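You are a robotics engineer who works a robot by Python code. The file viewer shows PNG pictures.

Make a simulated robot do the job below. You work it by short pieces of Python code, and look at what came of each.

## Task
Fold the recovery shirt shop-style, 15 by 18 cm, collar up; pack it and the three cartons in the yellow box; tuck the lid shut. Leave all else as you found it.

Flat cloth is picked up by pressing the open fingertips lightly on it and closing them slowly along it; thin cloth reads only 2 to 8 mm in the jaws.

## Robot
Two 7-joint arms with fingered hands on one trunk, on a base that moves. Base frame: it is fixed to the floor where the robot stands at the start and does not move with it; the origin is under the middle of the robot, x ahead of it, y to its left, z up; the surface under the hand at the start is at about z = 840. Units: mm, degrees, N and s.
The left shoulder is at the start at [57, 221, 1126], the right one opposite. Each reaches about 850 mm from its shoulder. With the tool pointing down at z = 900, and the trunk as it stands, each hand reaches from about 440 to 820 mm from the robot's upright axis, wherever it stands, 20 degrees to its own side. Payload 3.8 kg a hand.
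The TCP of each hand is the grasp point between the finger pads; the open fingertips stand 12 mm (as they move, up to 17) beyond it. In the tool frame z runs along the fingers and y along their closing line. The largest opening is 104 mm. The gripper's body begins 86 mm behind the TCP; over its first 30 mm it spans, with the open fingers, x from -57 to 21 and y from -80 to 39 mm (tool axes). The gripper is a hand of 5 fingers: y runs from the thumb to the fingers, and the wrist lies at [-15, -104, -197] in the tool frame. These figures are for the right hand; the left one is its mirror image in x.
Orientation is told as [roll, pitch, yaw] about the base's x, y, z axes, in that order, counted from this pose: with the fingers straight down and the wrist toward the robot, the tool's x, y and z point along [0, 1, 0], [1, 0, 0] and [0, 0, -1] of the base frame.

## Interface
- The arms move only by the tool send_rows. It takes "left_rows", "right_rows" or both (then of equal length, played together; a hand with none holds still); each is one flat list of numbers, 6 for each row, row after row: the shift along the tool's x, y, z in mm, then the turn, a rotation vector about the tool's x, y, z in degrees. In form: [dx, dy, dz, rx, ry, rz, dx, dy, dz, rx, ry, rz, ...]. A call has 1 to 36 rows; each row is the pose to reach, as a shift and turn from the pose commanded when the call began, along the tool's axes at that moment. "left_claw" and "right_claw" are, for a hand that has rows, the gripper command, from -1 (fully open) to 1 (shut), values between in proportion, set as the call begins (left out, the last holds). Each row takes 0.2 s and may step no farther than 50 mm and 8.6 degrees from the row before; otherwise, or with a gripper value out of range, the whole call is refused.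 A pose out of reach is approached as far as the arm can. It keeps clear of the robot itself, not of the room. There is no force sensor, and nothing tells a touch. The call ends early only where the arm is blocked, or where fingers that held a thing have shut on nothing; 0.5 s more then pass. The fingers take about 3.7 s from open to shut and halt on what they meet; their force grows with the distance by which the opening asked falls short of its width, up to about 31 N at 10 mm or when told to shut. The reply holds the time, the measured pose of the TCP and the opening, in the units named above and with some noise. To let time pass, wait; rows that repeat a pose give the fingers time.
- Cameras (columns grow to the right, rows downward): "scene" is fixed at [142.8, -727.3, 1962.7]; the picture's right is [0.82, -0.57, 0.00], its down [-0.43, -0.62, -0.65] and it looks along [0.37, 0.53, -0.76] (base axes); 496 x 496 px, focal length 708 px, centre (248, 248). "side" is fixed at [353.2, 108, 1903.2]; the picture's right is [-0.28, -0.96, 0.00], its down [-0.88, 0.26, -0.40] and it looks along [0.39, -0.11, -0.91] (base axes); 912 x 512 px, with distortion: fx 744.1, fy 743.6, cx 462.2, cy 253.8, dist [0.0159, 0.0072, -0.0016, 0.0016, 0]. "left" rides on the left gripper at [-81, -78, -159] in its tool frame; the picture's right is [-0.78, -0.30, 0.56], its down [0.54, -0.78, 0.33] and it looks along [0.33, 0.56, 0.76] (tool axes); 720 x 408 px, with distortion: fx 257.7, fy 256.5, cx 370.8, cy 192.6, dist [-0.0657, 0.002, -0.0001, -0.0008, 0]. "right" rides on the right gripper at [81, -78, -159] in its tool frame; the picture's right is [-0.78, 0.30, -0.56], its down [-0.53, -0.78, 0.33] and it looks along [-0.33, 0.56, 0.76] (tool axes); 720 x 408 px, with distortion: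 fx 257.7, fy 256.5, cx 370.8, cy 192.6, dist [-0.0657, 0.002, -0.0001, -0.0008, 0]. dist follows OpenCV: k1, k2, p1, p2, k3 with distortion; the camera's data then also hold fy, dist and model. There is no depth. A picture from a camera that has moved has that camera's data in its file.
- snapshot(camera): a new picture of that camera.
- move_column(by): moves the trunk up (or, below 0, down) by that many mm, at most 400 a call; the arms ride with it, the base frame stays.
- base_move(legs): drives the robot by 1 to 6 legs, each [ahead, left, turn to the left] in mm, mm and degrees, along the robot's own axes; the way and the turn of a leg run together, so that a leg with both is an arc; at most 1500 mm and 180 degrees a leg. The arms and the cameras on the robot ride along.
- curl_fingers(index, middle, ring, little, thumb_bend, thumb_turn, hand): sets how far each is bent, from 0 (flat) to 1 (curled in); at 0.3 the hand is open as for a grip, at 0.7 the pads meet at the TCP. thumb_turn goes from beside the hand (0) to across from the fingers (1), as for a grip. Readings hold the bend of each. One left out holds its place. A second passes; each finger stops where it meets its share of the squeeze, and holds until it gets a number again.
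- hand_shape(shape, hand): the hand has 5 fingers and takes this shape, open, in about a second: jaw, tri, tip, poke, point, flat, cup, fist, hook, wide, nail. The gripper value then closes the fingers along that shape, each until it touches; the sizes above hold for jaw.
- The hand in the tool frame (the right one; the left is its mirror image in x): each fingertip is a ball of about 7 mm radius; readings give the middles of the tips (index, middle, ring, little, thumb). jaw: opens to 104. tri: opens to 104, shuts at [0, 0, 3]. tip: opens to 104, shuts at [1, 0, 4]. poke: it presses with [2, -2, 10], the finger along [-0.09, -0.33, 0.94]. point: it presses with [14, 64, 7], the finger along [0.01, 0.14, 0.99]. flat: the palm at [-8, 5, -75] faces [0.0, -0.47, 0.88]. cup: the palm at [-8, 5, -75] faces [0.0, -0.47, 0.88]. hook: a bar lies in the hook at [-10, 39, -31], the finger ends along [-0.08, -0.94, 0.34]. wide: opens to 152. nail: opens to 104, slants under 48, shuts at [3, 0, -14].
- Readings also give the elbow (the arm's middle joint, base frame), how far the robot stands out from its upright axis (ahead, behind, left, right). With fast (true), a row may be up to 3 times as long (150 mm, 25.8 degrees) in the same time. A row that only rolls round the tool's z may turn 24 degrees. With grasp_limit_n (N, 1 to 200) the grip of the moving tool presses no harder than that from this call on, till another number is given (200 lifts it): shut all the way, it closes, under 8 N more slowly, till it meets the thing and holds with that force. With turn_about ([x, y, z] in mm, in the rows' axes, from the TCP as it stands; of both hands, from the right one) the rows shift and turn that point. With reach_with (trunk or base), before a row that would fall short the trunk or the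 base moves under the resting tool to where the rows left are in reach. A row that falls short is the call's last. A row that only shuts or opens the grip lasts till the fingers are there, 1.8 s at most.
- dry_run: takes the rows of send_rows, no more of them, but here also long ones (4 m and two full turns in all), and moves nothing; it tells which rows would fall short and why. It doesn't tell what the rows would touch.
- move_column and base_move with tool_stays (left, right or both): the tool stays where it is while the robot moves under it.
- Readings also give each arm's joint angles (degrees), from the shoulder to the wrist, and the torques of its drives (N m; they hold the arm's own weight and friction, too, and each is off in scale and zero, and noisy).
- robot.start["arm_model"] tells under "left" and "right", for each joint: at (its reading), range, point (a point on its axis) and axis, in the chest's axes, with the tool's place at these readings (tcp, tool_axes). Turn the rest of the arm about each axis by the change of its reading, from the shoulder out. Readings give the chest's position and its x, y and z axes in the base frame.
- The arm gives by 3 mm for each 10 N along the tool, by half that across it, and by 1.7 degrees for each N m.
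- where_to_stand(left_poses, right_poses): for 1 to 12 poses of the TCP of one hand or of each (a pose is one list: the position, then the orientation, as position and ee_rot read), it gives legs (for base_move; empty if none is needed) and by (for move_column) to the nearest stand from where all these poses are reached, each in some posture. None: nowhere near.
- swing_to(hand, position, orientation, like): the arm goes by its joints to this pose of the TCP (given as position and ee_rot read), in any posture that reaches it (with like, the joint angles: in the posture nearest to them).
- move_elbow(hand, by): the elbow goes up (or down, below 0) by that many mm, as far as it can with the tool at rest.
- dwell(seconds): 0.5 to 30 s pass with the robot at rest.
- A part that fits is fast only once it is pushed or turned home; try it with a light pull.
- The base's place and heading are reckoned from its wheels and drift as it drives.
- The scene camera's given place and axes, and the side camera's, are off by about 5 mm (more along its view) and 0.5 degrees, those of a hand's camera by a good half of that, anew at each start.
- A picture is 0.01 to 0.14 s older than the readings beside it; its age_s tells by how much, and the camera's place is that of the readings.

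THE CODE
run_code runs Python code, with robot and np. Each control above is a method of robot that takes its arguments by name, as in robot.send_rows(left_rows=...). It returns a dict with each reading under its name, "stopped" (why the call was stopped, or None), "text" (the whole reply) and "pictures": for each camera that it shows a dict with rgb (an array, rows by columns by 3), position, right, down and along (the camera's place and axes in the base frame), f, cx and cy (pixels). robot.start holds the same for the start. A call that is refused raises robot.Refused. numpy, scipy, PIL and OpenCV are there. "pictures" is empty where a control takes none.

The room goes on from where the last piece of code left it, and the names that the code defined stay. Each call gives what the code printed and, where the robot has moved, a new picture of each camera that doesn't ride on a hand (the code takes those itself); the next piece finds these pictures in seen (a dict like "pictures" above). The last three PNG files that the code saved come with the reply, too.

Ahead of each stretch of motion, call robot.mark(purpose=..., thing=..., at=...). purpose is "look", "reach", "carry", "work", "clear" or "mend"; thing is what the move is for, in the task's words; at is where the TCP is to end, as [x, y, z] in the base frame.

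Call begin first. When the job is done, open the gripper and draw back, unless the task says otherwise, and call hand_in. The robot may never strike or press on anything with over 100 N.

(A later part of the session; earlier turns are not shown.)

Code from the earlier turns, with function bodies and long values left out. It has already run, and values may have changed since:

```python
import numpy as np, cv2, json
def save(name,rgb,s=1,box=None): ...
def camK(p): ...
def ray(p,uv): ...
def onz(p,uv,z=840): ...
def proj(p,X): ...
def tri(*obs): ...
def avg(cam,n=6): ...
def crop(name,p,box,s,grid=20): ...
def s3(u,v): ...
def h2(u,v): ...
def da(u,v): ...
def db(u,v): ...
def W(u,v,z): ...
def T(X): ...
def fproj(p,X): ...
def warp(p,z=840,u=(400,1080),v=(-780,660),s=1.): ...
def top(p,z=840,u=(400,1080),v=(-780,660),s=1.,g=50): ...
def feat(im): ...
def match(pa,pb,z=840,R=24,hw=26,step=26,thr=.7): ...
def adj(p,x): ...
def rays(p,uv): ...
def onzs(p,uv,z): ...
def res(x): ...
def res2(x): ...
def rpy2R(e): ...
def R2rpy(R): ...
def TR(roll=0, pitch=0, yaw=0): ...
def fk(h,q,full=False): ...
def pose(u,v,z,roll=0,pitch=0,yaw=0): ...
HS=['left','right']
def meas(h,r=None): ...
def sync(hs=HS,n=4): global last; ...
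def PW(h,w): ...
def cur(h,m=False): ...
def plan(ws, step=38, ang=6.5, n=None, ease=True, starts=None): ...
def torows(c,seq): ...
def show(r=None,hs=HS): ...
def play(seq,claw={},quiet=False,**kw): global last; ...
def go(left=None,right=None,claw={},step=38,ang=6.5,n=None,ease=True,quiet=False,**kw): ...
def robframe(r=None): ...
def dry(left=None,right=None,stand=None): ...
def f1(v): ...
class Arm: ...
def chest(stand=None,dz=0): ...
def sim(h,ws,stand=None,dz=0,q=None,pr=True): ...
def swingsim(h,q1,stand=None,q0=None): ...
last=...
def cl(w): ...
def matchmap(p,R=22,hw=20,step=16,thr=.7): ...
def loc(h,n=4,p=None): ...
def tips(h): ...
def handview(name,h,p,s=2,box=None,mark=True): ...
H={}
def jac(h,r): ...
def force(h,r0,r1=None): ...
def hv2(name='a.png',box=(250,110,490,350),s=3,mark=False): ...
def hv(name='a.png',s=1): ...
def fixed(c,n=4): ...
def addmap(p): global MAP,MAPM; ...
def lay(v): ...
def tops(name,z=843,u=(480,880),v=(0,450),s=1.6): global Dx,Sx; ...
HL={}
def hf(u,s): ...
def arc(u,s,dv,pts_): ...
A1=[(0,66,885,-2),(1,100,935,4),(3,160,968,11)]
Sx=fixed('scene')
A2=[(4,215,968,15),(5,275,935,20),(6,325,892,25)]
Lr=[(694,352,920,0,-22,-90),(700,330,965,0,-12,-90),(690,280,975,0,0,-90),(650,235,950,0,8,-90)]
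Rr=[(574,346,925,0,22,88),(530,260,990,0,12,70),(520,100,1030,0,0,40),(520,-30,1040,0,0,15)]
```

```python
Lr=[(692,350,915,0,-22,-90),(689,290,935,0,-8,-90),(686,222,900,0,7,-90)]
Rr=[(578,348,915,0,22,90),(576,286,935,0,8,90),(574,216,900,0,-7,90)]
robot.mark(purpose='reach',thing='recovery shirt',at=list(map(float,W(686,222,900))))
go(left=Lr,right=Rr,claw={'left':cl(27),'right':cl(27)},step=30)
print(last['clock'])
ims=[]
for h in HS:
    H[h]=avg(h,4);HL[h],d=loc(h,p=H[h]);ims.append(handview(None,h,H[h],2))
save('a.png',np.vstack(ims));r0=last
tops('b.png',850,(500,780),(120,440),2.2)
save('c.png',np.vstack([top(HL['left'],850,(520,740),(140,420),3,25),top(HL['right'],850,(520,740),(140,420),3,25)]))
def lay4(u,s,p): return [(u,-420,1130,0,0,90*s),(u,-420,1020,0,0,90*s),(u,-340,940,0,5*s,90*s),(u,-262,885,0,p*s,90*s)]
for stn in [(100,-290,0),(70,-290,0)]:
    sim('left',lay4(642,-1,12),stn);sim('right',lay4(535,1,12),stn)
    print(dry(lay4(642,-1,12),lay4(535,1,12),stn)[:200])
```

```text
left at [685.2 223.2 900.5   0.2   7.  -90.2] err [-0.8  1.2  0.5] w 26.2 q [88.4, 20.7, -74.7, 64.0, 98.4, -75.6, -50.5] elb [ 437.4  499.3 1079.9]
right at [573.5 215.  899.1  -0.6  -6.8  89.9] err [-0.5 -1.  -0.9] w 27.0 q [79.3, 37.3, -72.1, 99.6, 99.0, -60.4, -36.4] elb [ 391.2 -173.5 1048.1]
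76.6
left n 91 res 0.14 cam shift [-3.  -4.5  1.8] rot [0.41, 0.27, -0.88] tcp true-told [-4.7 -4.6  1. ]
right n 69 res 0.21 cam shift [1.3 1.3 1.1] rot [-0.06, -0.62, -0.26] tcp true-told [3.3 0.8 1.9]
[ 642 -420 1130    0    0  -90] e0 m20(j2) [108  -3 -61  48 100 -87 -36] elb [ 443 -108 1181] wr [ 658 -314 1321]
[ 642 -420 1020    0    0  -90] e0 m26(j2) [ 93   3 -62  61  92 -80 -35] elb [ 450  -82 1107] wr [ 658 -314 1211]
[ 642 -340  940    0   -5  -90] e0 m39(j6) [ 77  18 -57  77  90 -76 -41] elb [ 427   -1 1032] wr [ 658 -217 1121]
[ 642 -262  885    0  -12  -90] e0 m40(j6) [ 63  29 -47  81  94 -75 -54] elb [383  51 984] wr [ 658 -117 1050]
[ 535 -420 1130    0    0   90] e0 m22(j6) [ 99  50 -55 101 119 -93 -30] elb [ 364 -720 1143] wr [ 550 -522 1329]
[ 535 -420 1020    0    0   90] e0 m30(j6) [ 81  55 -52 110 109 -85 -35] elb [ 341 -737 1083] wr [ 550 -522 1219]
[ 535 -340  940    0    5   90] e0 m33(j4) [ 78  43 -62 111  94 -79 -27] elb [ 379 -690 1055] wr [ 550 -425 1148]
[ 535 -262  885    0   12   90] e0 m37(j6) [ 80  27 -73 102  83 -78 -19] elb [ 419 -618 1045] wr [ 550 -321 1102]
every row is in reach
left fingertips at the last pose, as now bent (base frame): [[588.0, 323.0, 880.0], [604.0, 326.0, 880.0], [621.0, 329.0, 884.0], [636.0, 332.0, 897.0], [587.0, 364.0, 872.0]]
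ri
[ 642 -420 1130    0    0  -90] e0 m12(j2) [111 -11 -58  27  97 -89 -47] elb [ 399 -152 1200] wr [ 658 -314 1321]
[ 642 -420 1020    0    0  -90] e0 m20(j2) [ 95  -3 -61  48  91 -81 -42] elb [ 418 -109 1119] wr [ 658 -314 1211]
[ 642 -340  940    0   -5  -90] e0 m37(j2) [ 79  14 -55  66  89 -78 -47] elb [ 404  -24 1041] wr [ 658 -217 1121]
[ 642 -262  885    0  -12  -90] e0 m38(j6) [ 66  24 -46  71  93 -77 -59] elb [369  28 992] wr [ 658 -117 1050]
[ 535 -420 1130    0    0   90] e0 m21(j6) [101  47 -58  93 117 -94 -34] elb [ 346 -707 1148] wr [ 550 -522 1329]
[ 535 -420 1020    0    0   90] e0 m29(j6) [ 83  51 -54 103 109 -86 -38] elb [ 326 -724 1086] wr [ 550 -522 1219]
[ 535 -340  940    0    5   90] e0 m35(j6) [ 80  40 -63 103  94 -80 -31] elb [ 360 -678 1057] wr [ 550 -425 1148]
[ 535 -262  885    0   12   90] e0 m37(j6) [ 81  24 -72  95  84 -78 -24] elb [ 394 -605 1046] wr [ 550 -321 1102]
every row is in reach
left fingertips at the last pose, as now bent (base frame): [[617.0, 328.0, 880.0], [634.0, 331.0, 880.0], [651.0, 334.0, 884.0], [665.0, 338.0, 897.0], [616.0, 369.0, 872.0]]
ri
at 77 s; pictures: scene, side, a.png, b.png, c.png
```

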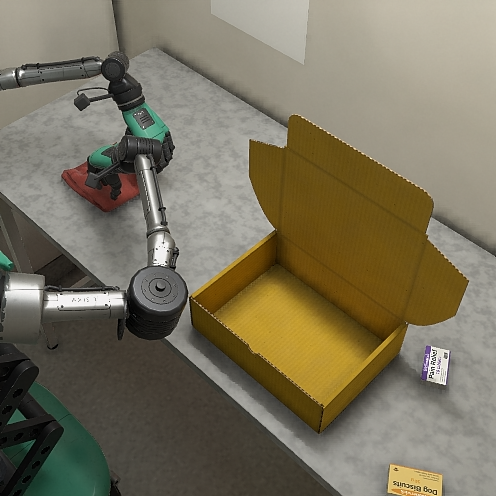

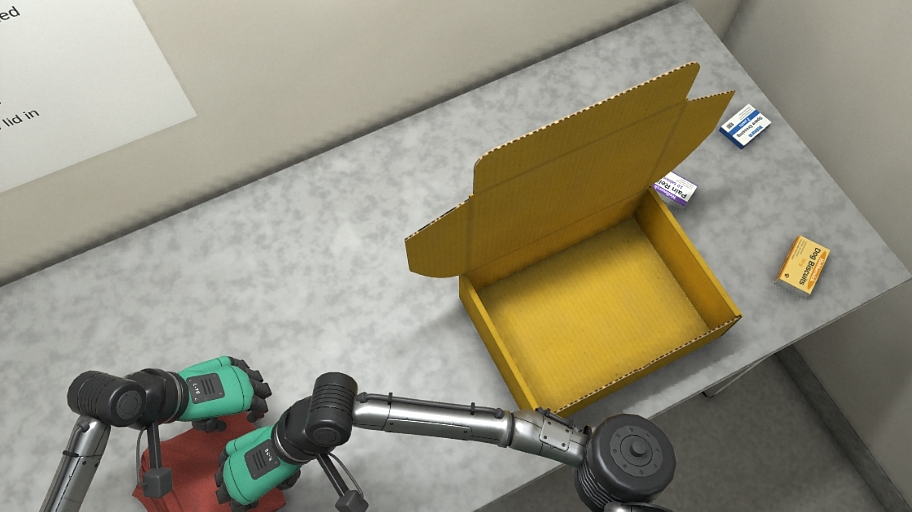

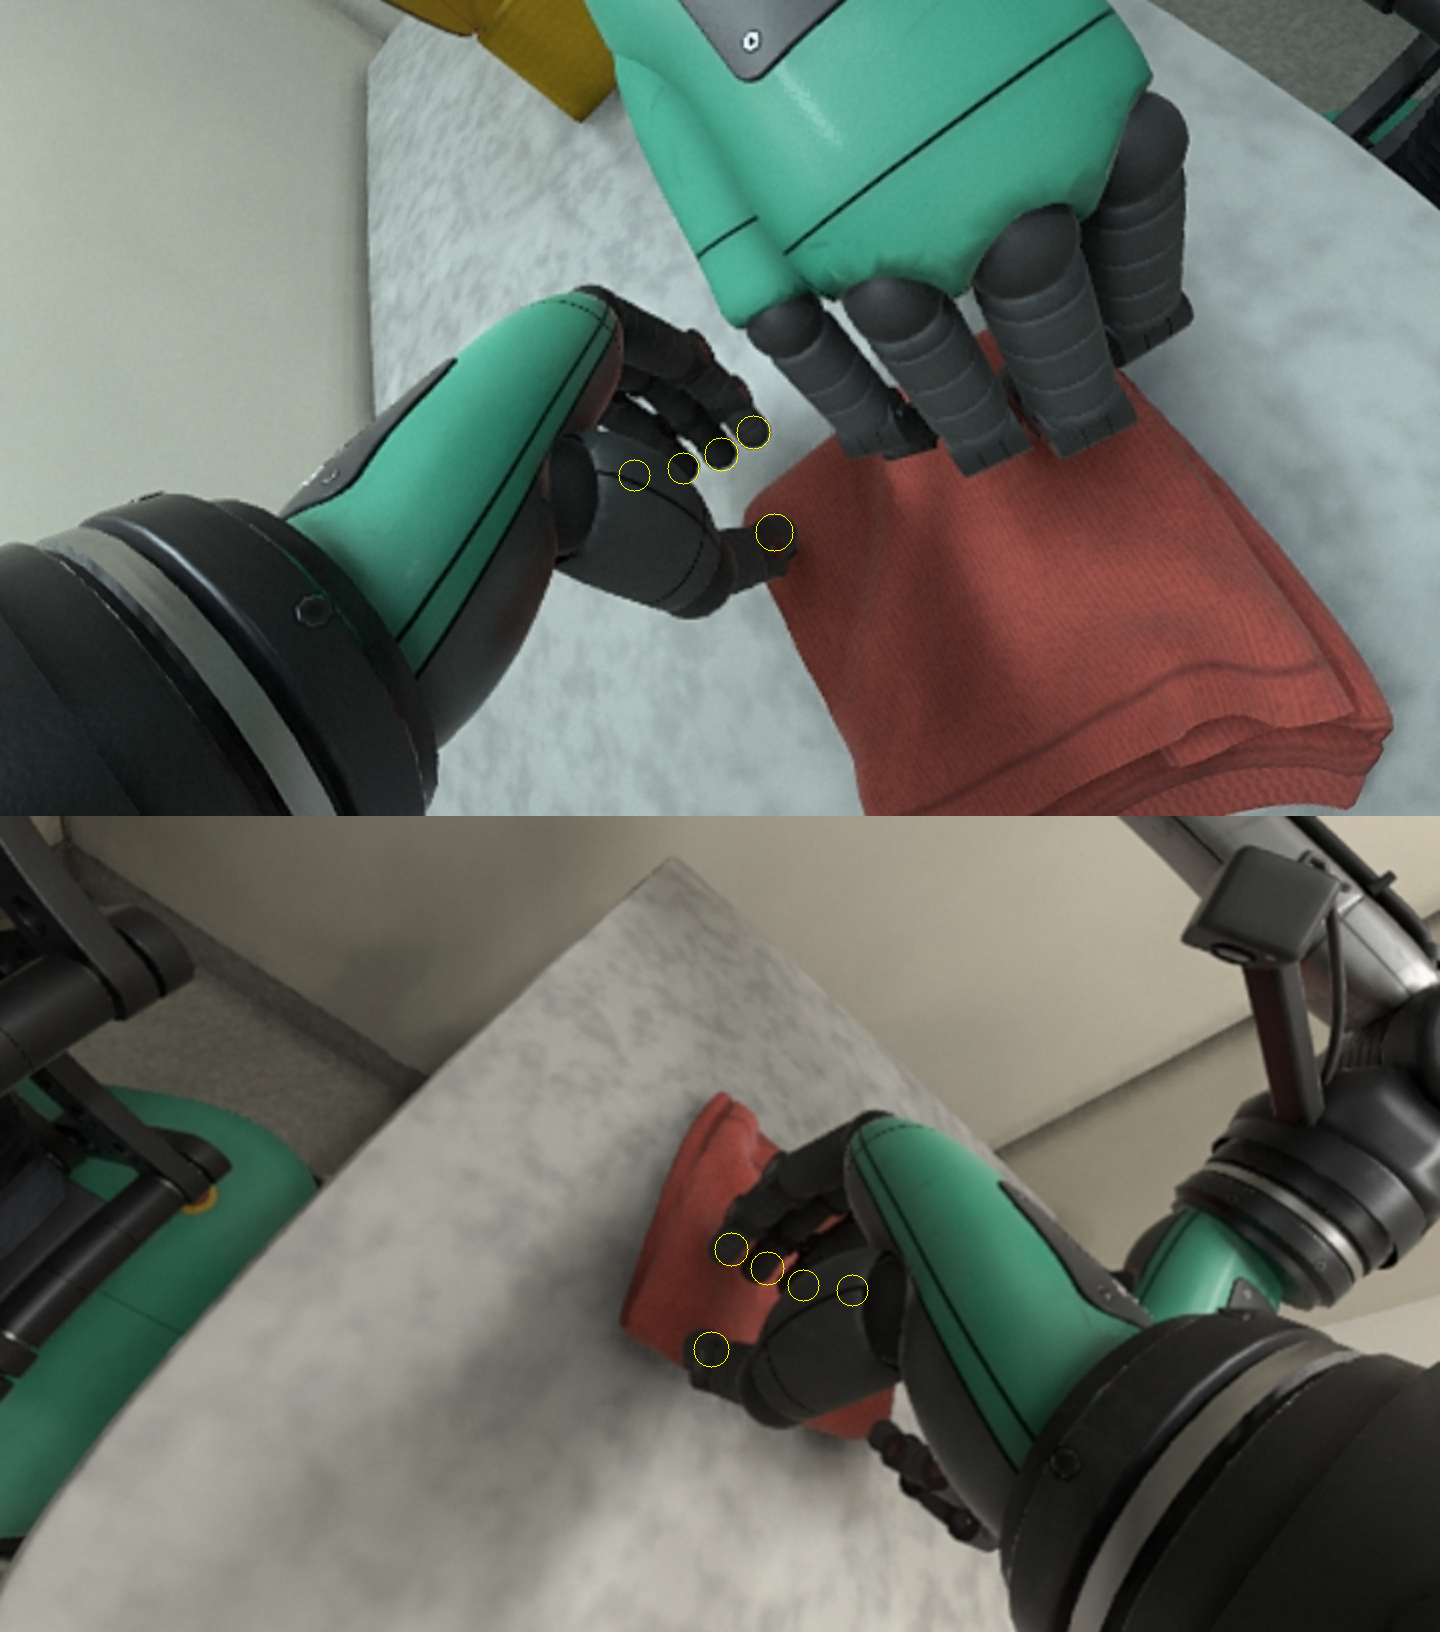

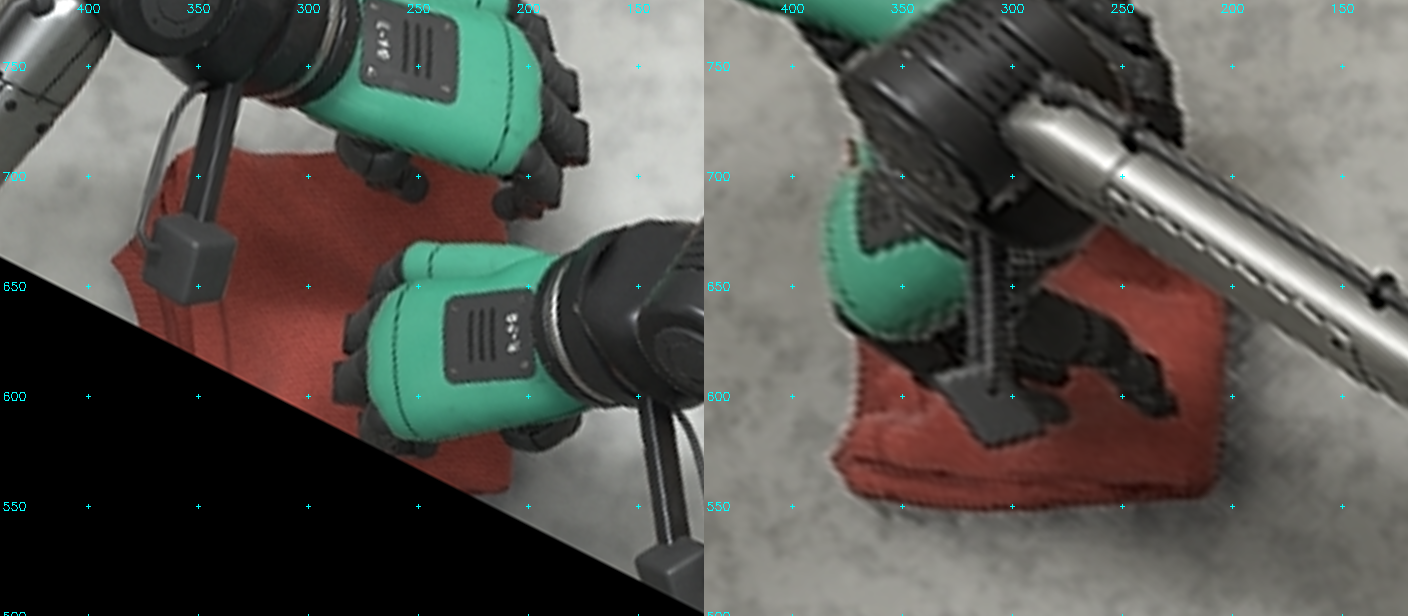

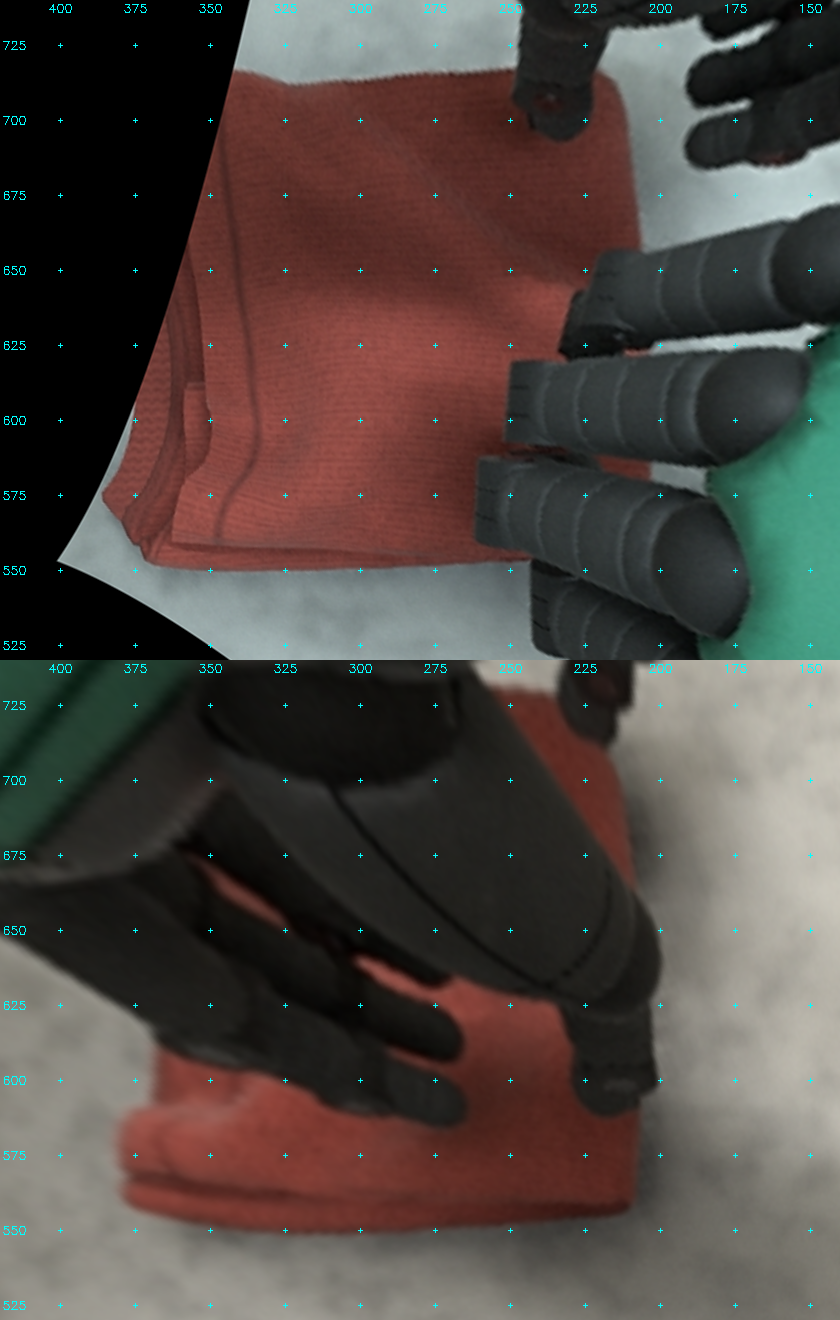

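```python
go(left=[(687,222,852,0,7,-90)],right=[(574,214,851,0,-7,90)],step=14)
for h in HS: print(h,force(h,r0))
hv2('b.png',(290,160,450,320),4)
ok=all(cur(h,True)[2]-cur(h)[2]>1.5 for h in HS);print(ok)
if ok:
    robot.mark(purpose='work',thing='recovery shirt',at=list(map(float,W(687,222,852))))
    go(left=[(687,222,852,0,7,-90)],right=[(574,214,851,0,-7,90)],claw={'left':1,'right':1},n=1)
    for h in HS: print(h,force(h,r0),last[h+'_fingertips'])
    hv('a.png',2);tops('c.png',850,(500,780),(120,440),2.2)
```

```text
left at [685.9 222.1 855.6   0.4   7.1 -90.2] err [-1.1  0.1  3.6] w 26.9 q [84.2, 19.6, -75.3, 61.7, 96.3, -72.3, -53.4] elb [ 434.4  493.7 1059.1]
right at [573.6 215.1 854.4  -0.5  -7.7  89.8] err [-0.4  1.1  3.4] w 27.5 q [74.2, 36.9, -73.1, 97.5, 97.3, -56.9, -40.5] elb [ 384.3 -172.2 1026.9]
left [-0.4  1.5  4.7]
right [2.7 2.6 7.1]
True
left at [685.8 221.9 855.6   0.4   7.  -90.2] err [-1.2 -0.1  3.6] w 0.0 q [84.2, 19.6, -75.2, 61.9, 96.3, -72.2, -53.4] elb [ 434.4  493.6 1058.1]
right at [574.  214.9 855.4  -0.7  -7.7  89.9] err [-0.   0.9  4.4] w 4.6 q [74.3, 37.0, -73.0, 97.7, 97.2, -56.9, -40.6] elb [ 384.3 -172.2 1026.9]
left [0.3 0.9 5.1] [[-7.1, 4.8, 4.9], [9.5, 3.9, 6.0], [28.1, -0.5, 0.4], [42.3, 2.7, -11.9], [-2.2, -8.5, 1.7]]
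right [3.1 3.6 8.9] [[0.7, 13.2, 2.1], [-11.2, 12.5, 4.4], [-26.9, 7.2, 0.6], [-43.6, 8.0, -12.7], [-2.4, -6.1, 2.2]]
at 81 s; pictures: scene, side, b.png, a.png, c.png
```

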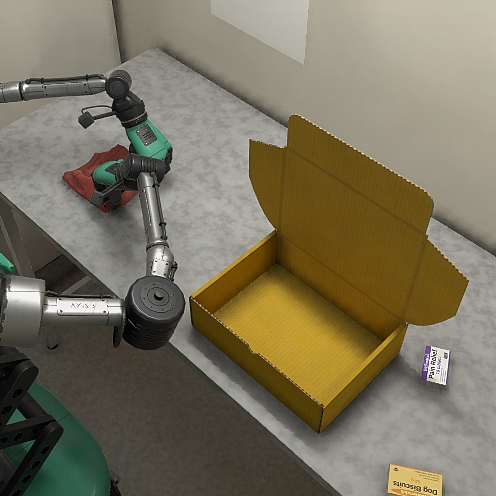

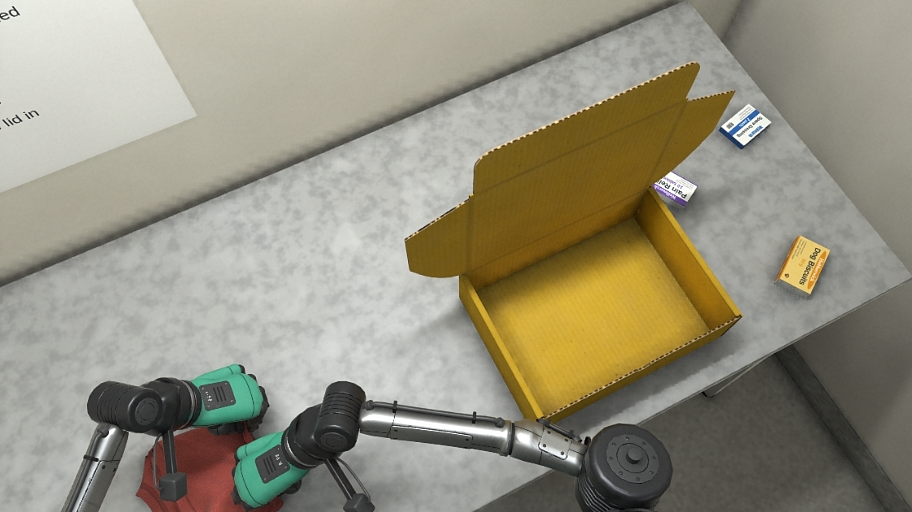

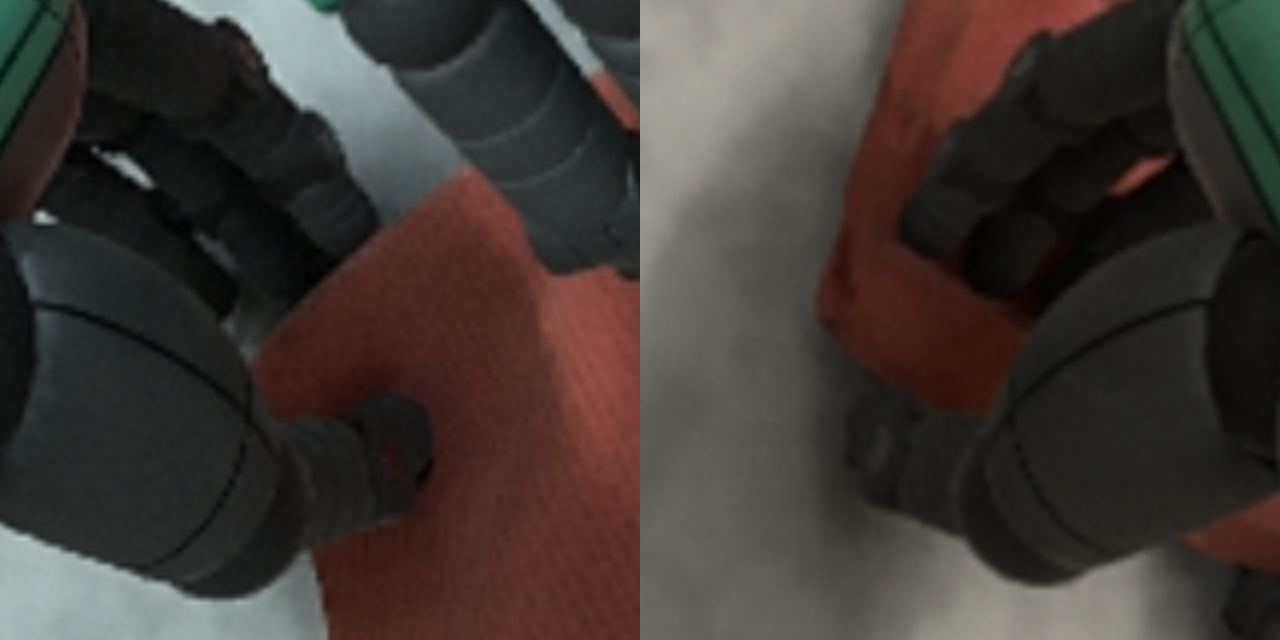

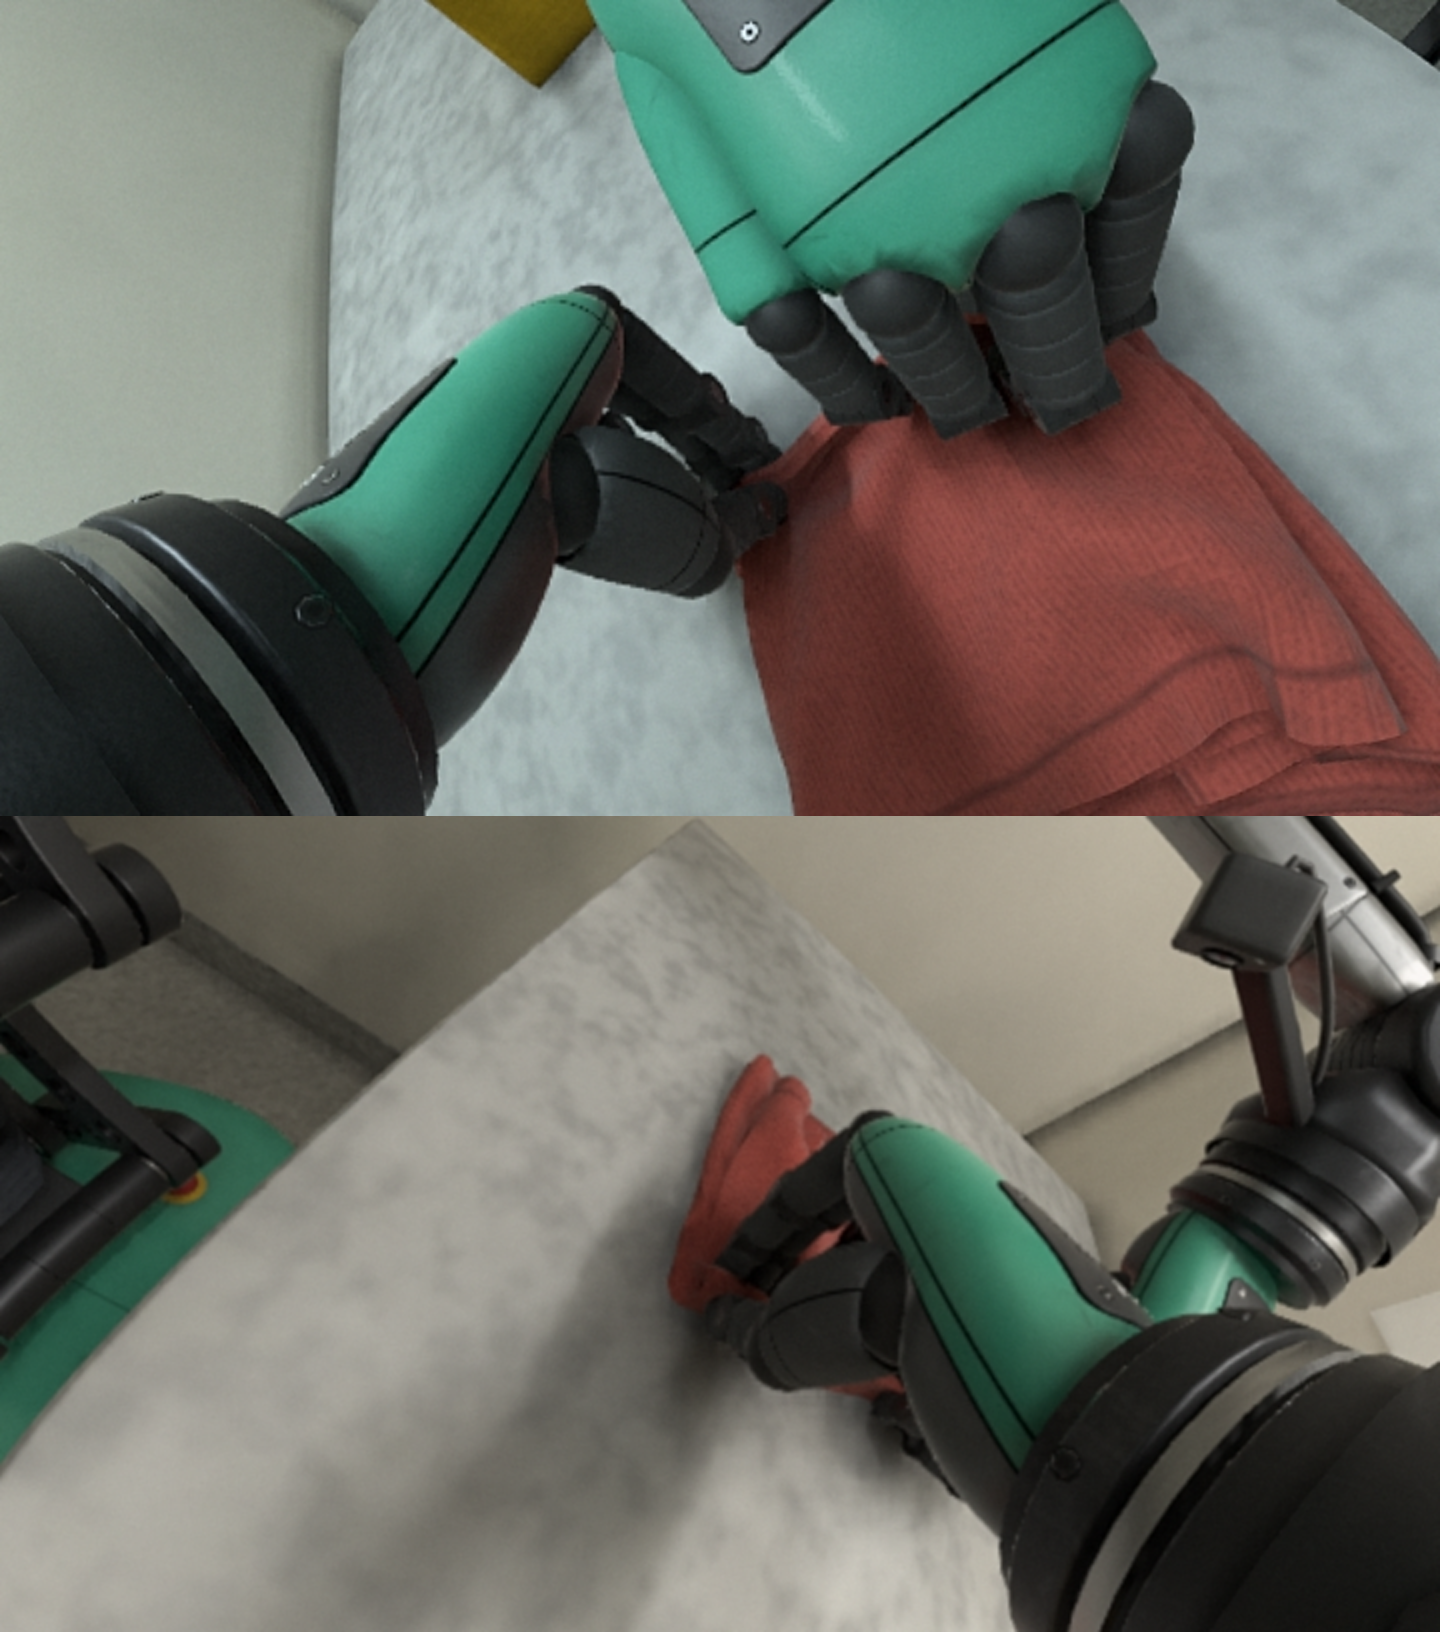

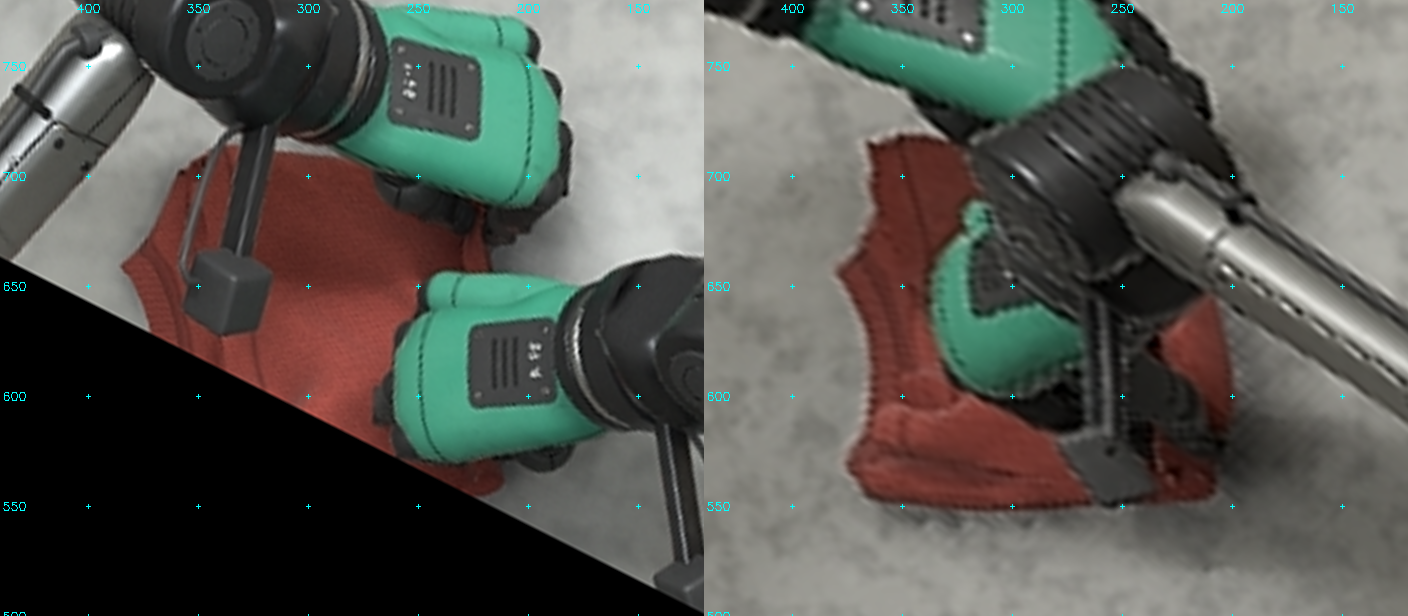

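```python
robot.mark(purpose='carry',thing='recovery shirt',at=list(map(float,W(680,240,950))))
go(left=[(686,225,875,0,6,-90),(678,240,950,0,3,-90)],right=[(573,217,875,0,-6,90),(565,232,950,0,-3,90)],step=20)
hv('a.png',2);Sx=fixed('scene');crop('b.png',Sx,(30,80,210,250),6,0)
```

```text
left at [677.5 240.8 951.3  -0.1   2.9 -89.8] err [-0.5  0.8  1.3] w 0.0 q [90.1, 26.1, -70.6, 69.4, 102.2, -78.4, -49.1] elb [ 429.9  526.  1090.9]
right at [564.  231.7 948.7   0.   -3.1  90.1] err [-1.  -0.3 -1.3] w 3.8 q [85.9, 33.1, -71.3, 99.8, 98.8, -66.9, -28.4] elb [ 409.5 -155.6 1073.8]
at 90 s; pictures: scene, side, a.png, b.png
```

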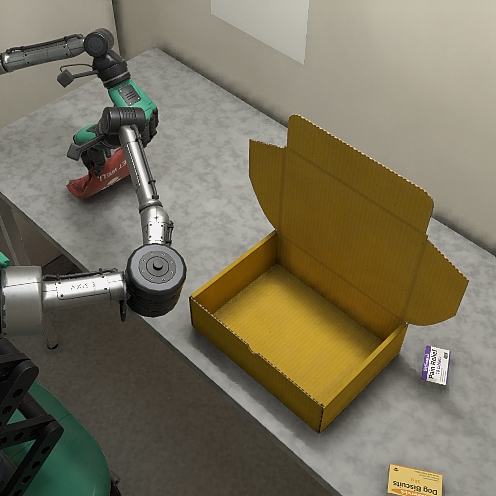

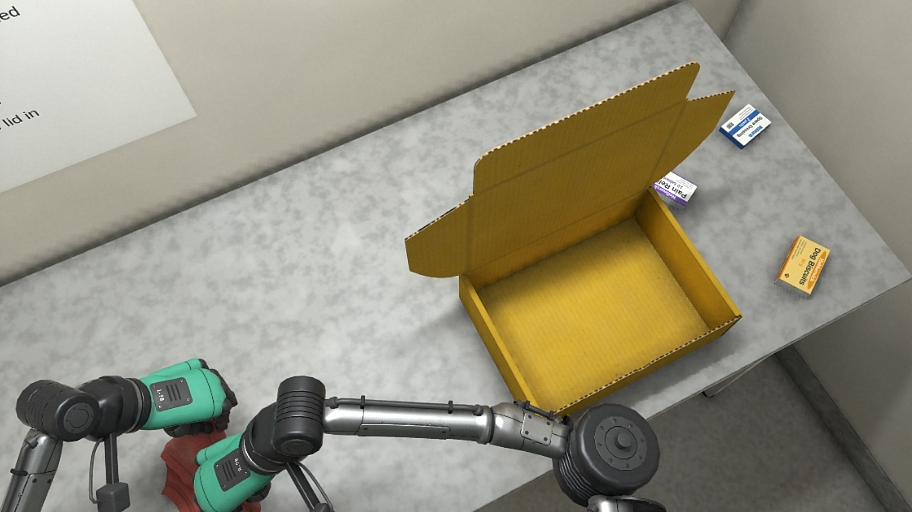

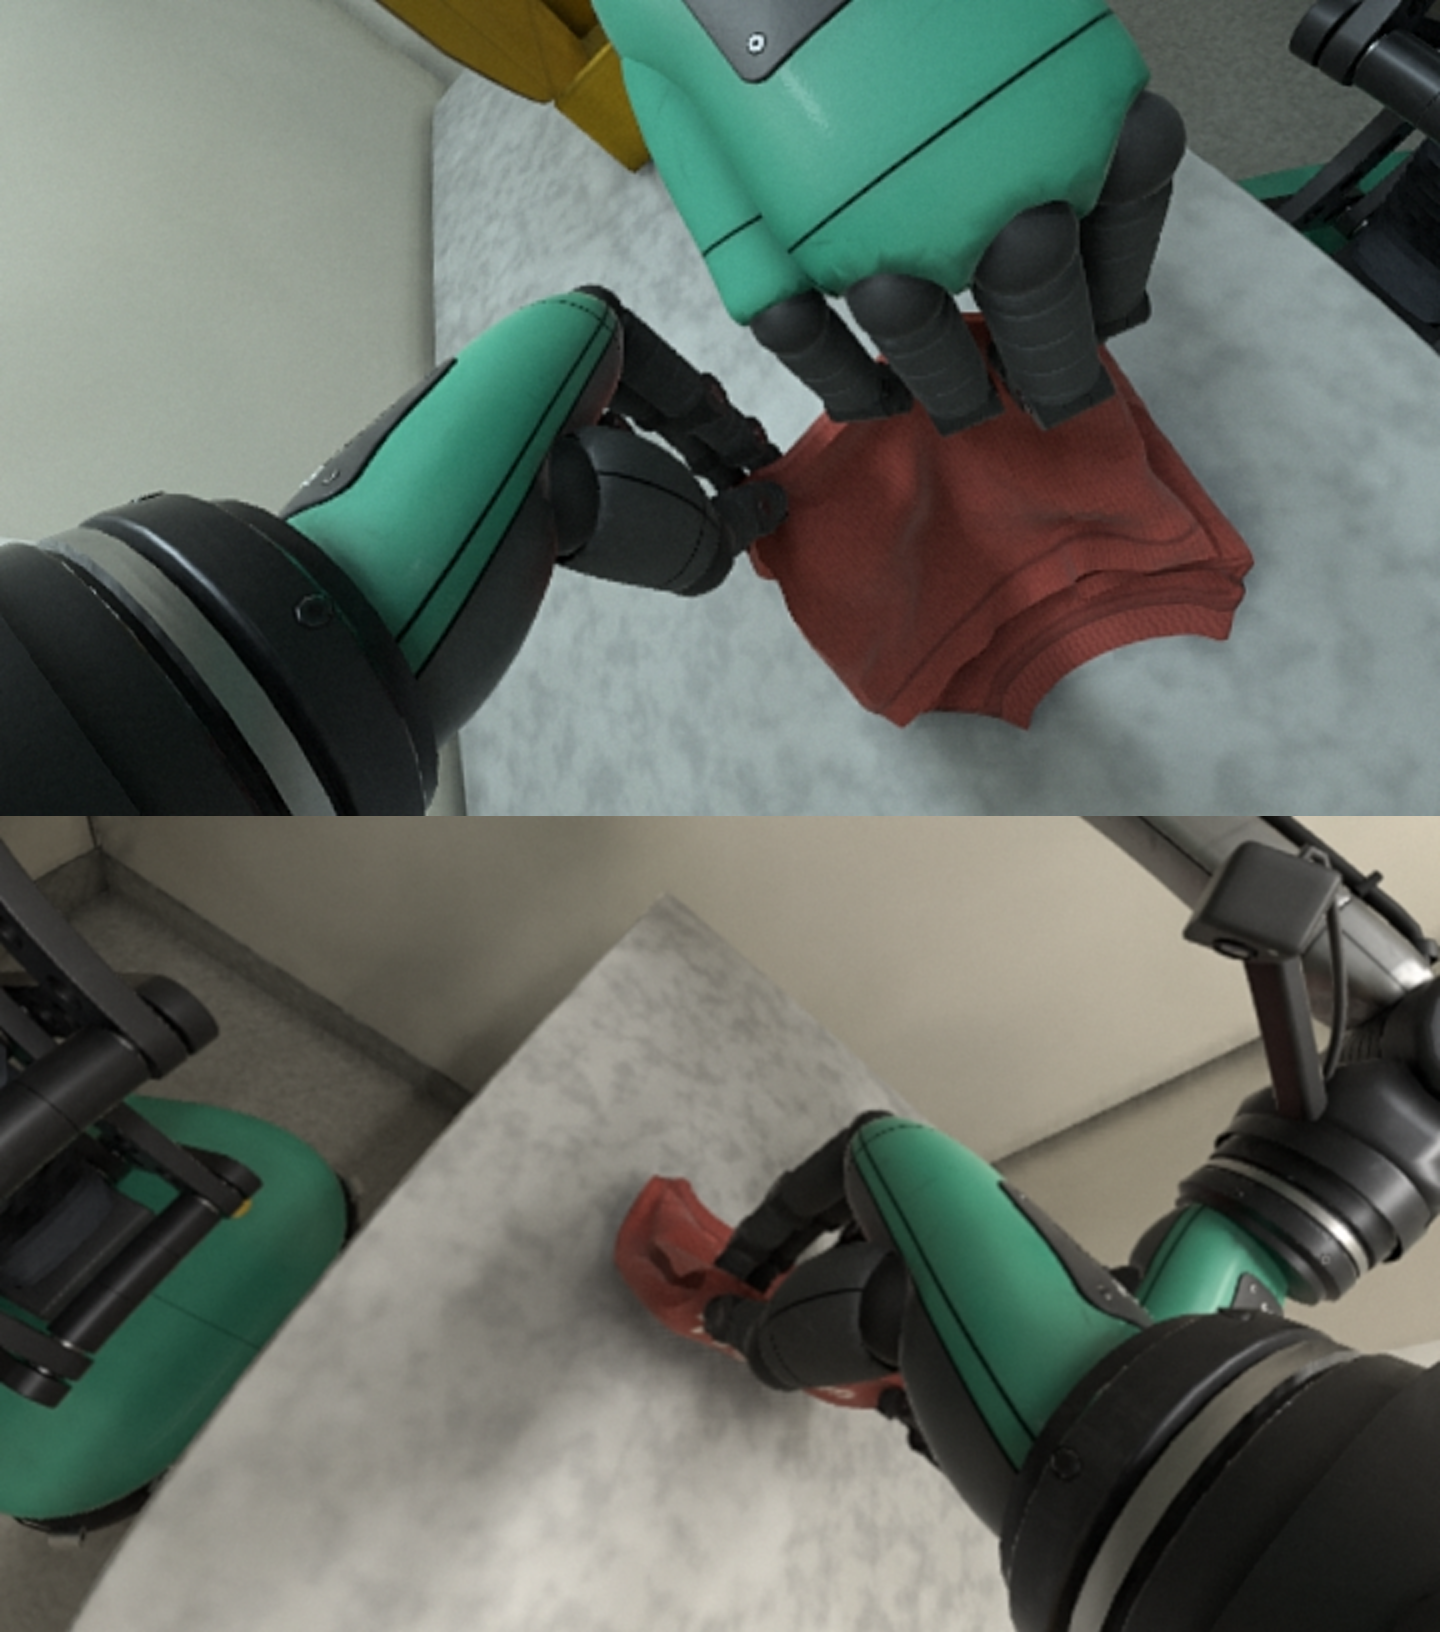

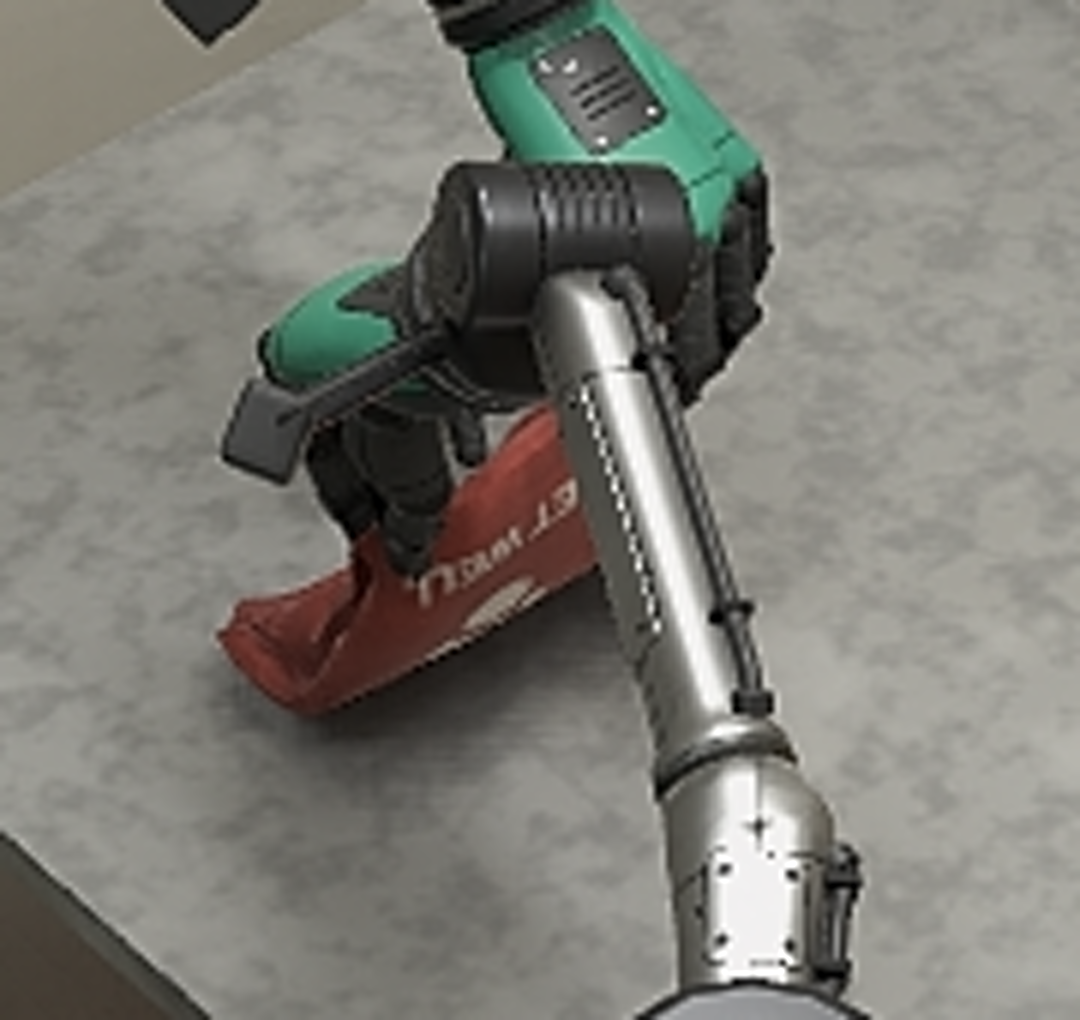

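```python
robot.mark(purpose='carry',thing='recovery shirt',at=list(map(float,W(645,190,1135))))
go(left=[(665,245,1030,0,0,-90),(645,190,1135,0,0,-90)],right=[(551,237,1030,0,0,90),(531,182,1135,0,0,90)],step=28)
print(last['clock'])
hv('a.png',2);Sx=fixed('scene');crop('b.png',Sx,(0,20,200,240),5,10)
```

```text
left at [ 643.9  190.7 1135.1    0.     0.1  -90. ] err [-1.1  0.7  0.1] w 0.0 q [106.7, 18.2, -64.5, 64.5, 108.4, -89.3, -37.2] elb [ 439.3  488.6 1176.1]
right at [ 529.5  181.6 1133.6   -0.3    0.    90.2] err [-1.5 -0.4 -1.4] w 0.5 q [103.2, 34.7, -59.7, 98.4, 112.5, -86.8, -20.1] elb [ 407.  -164.2 1158. ]
93.7
at 100 s; pictures: scene, side, a.png, b.png
```

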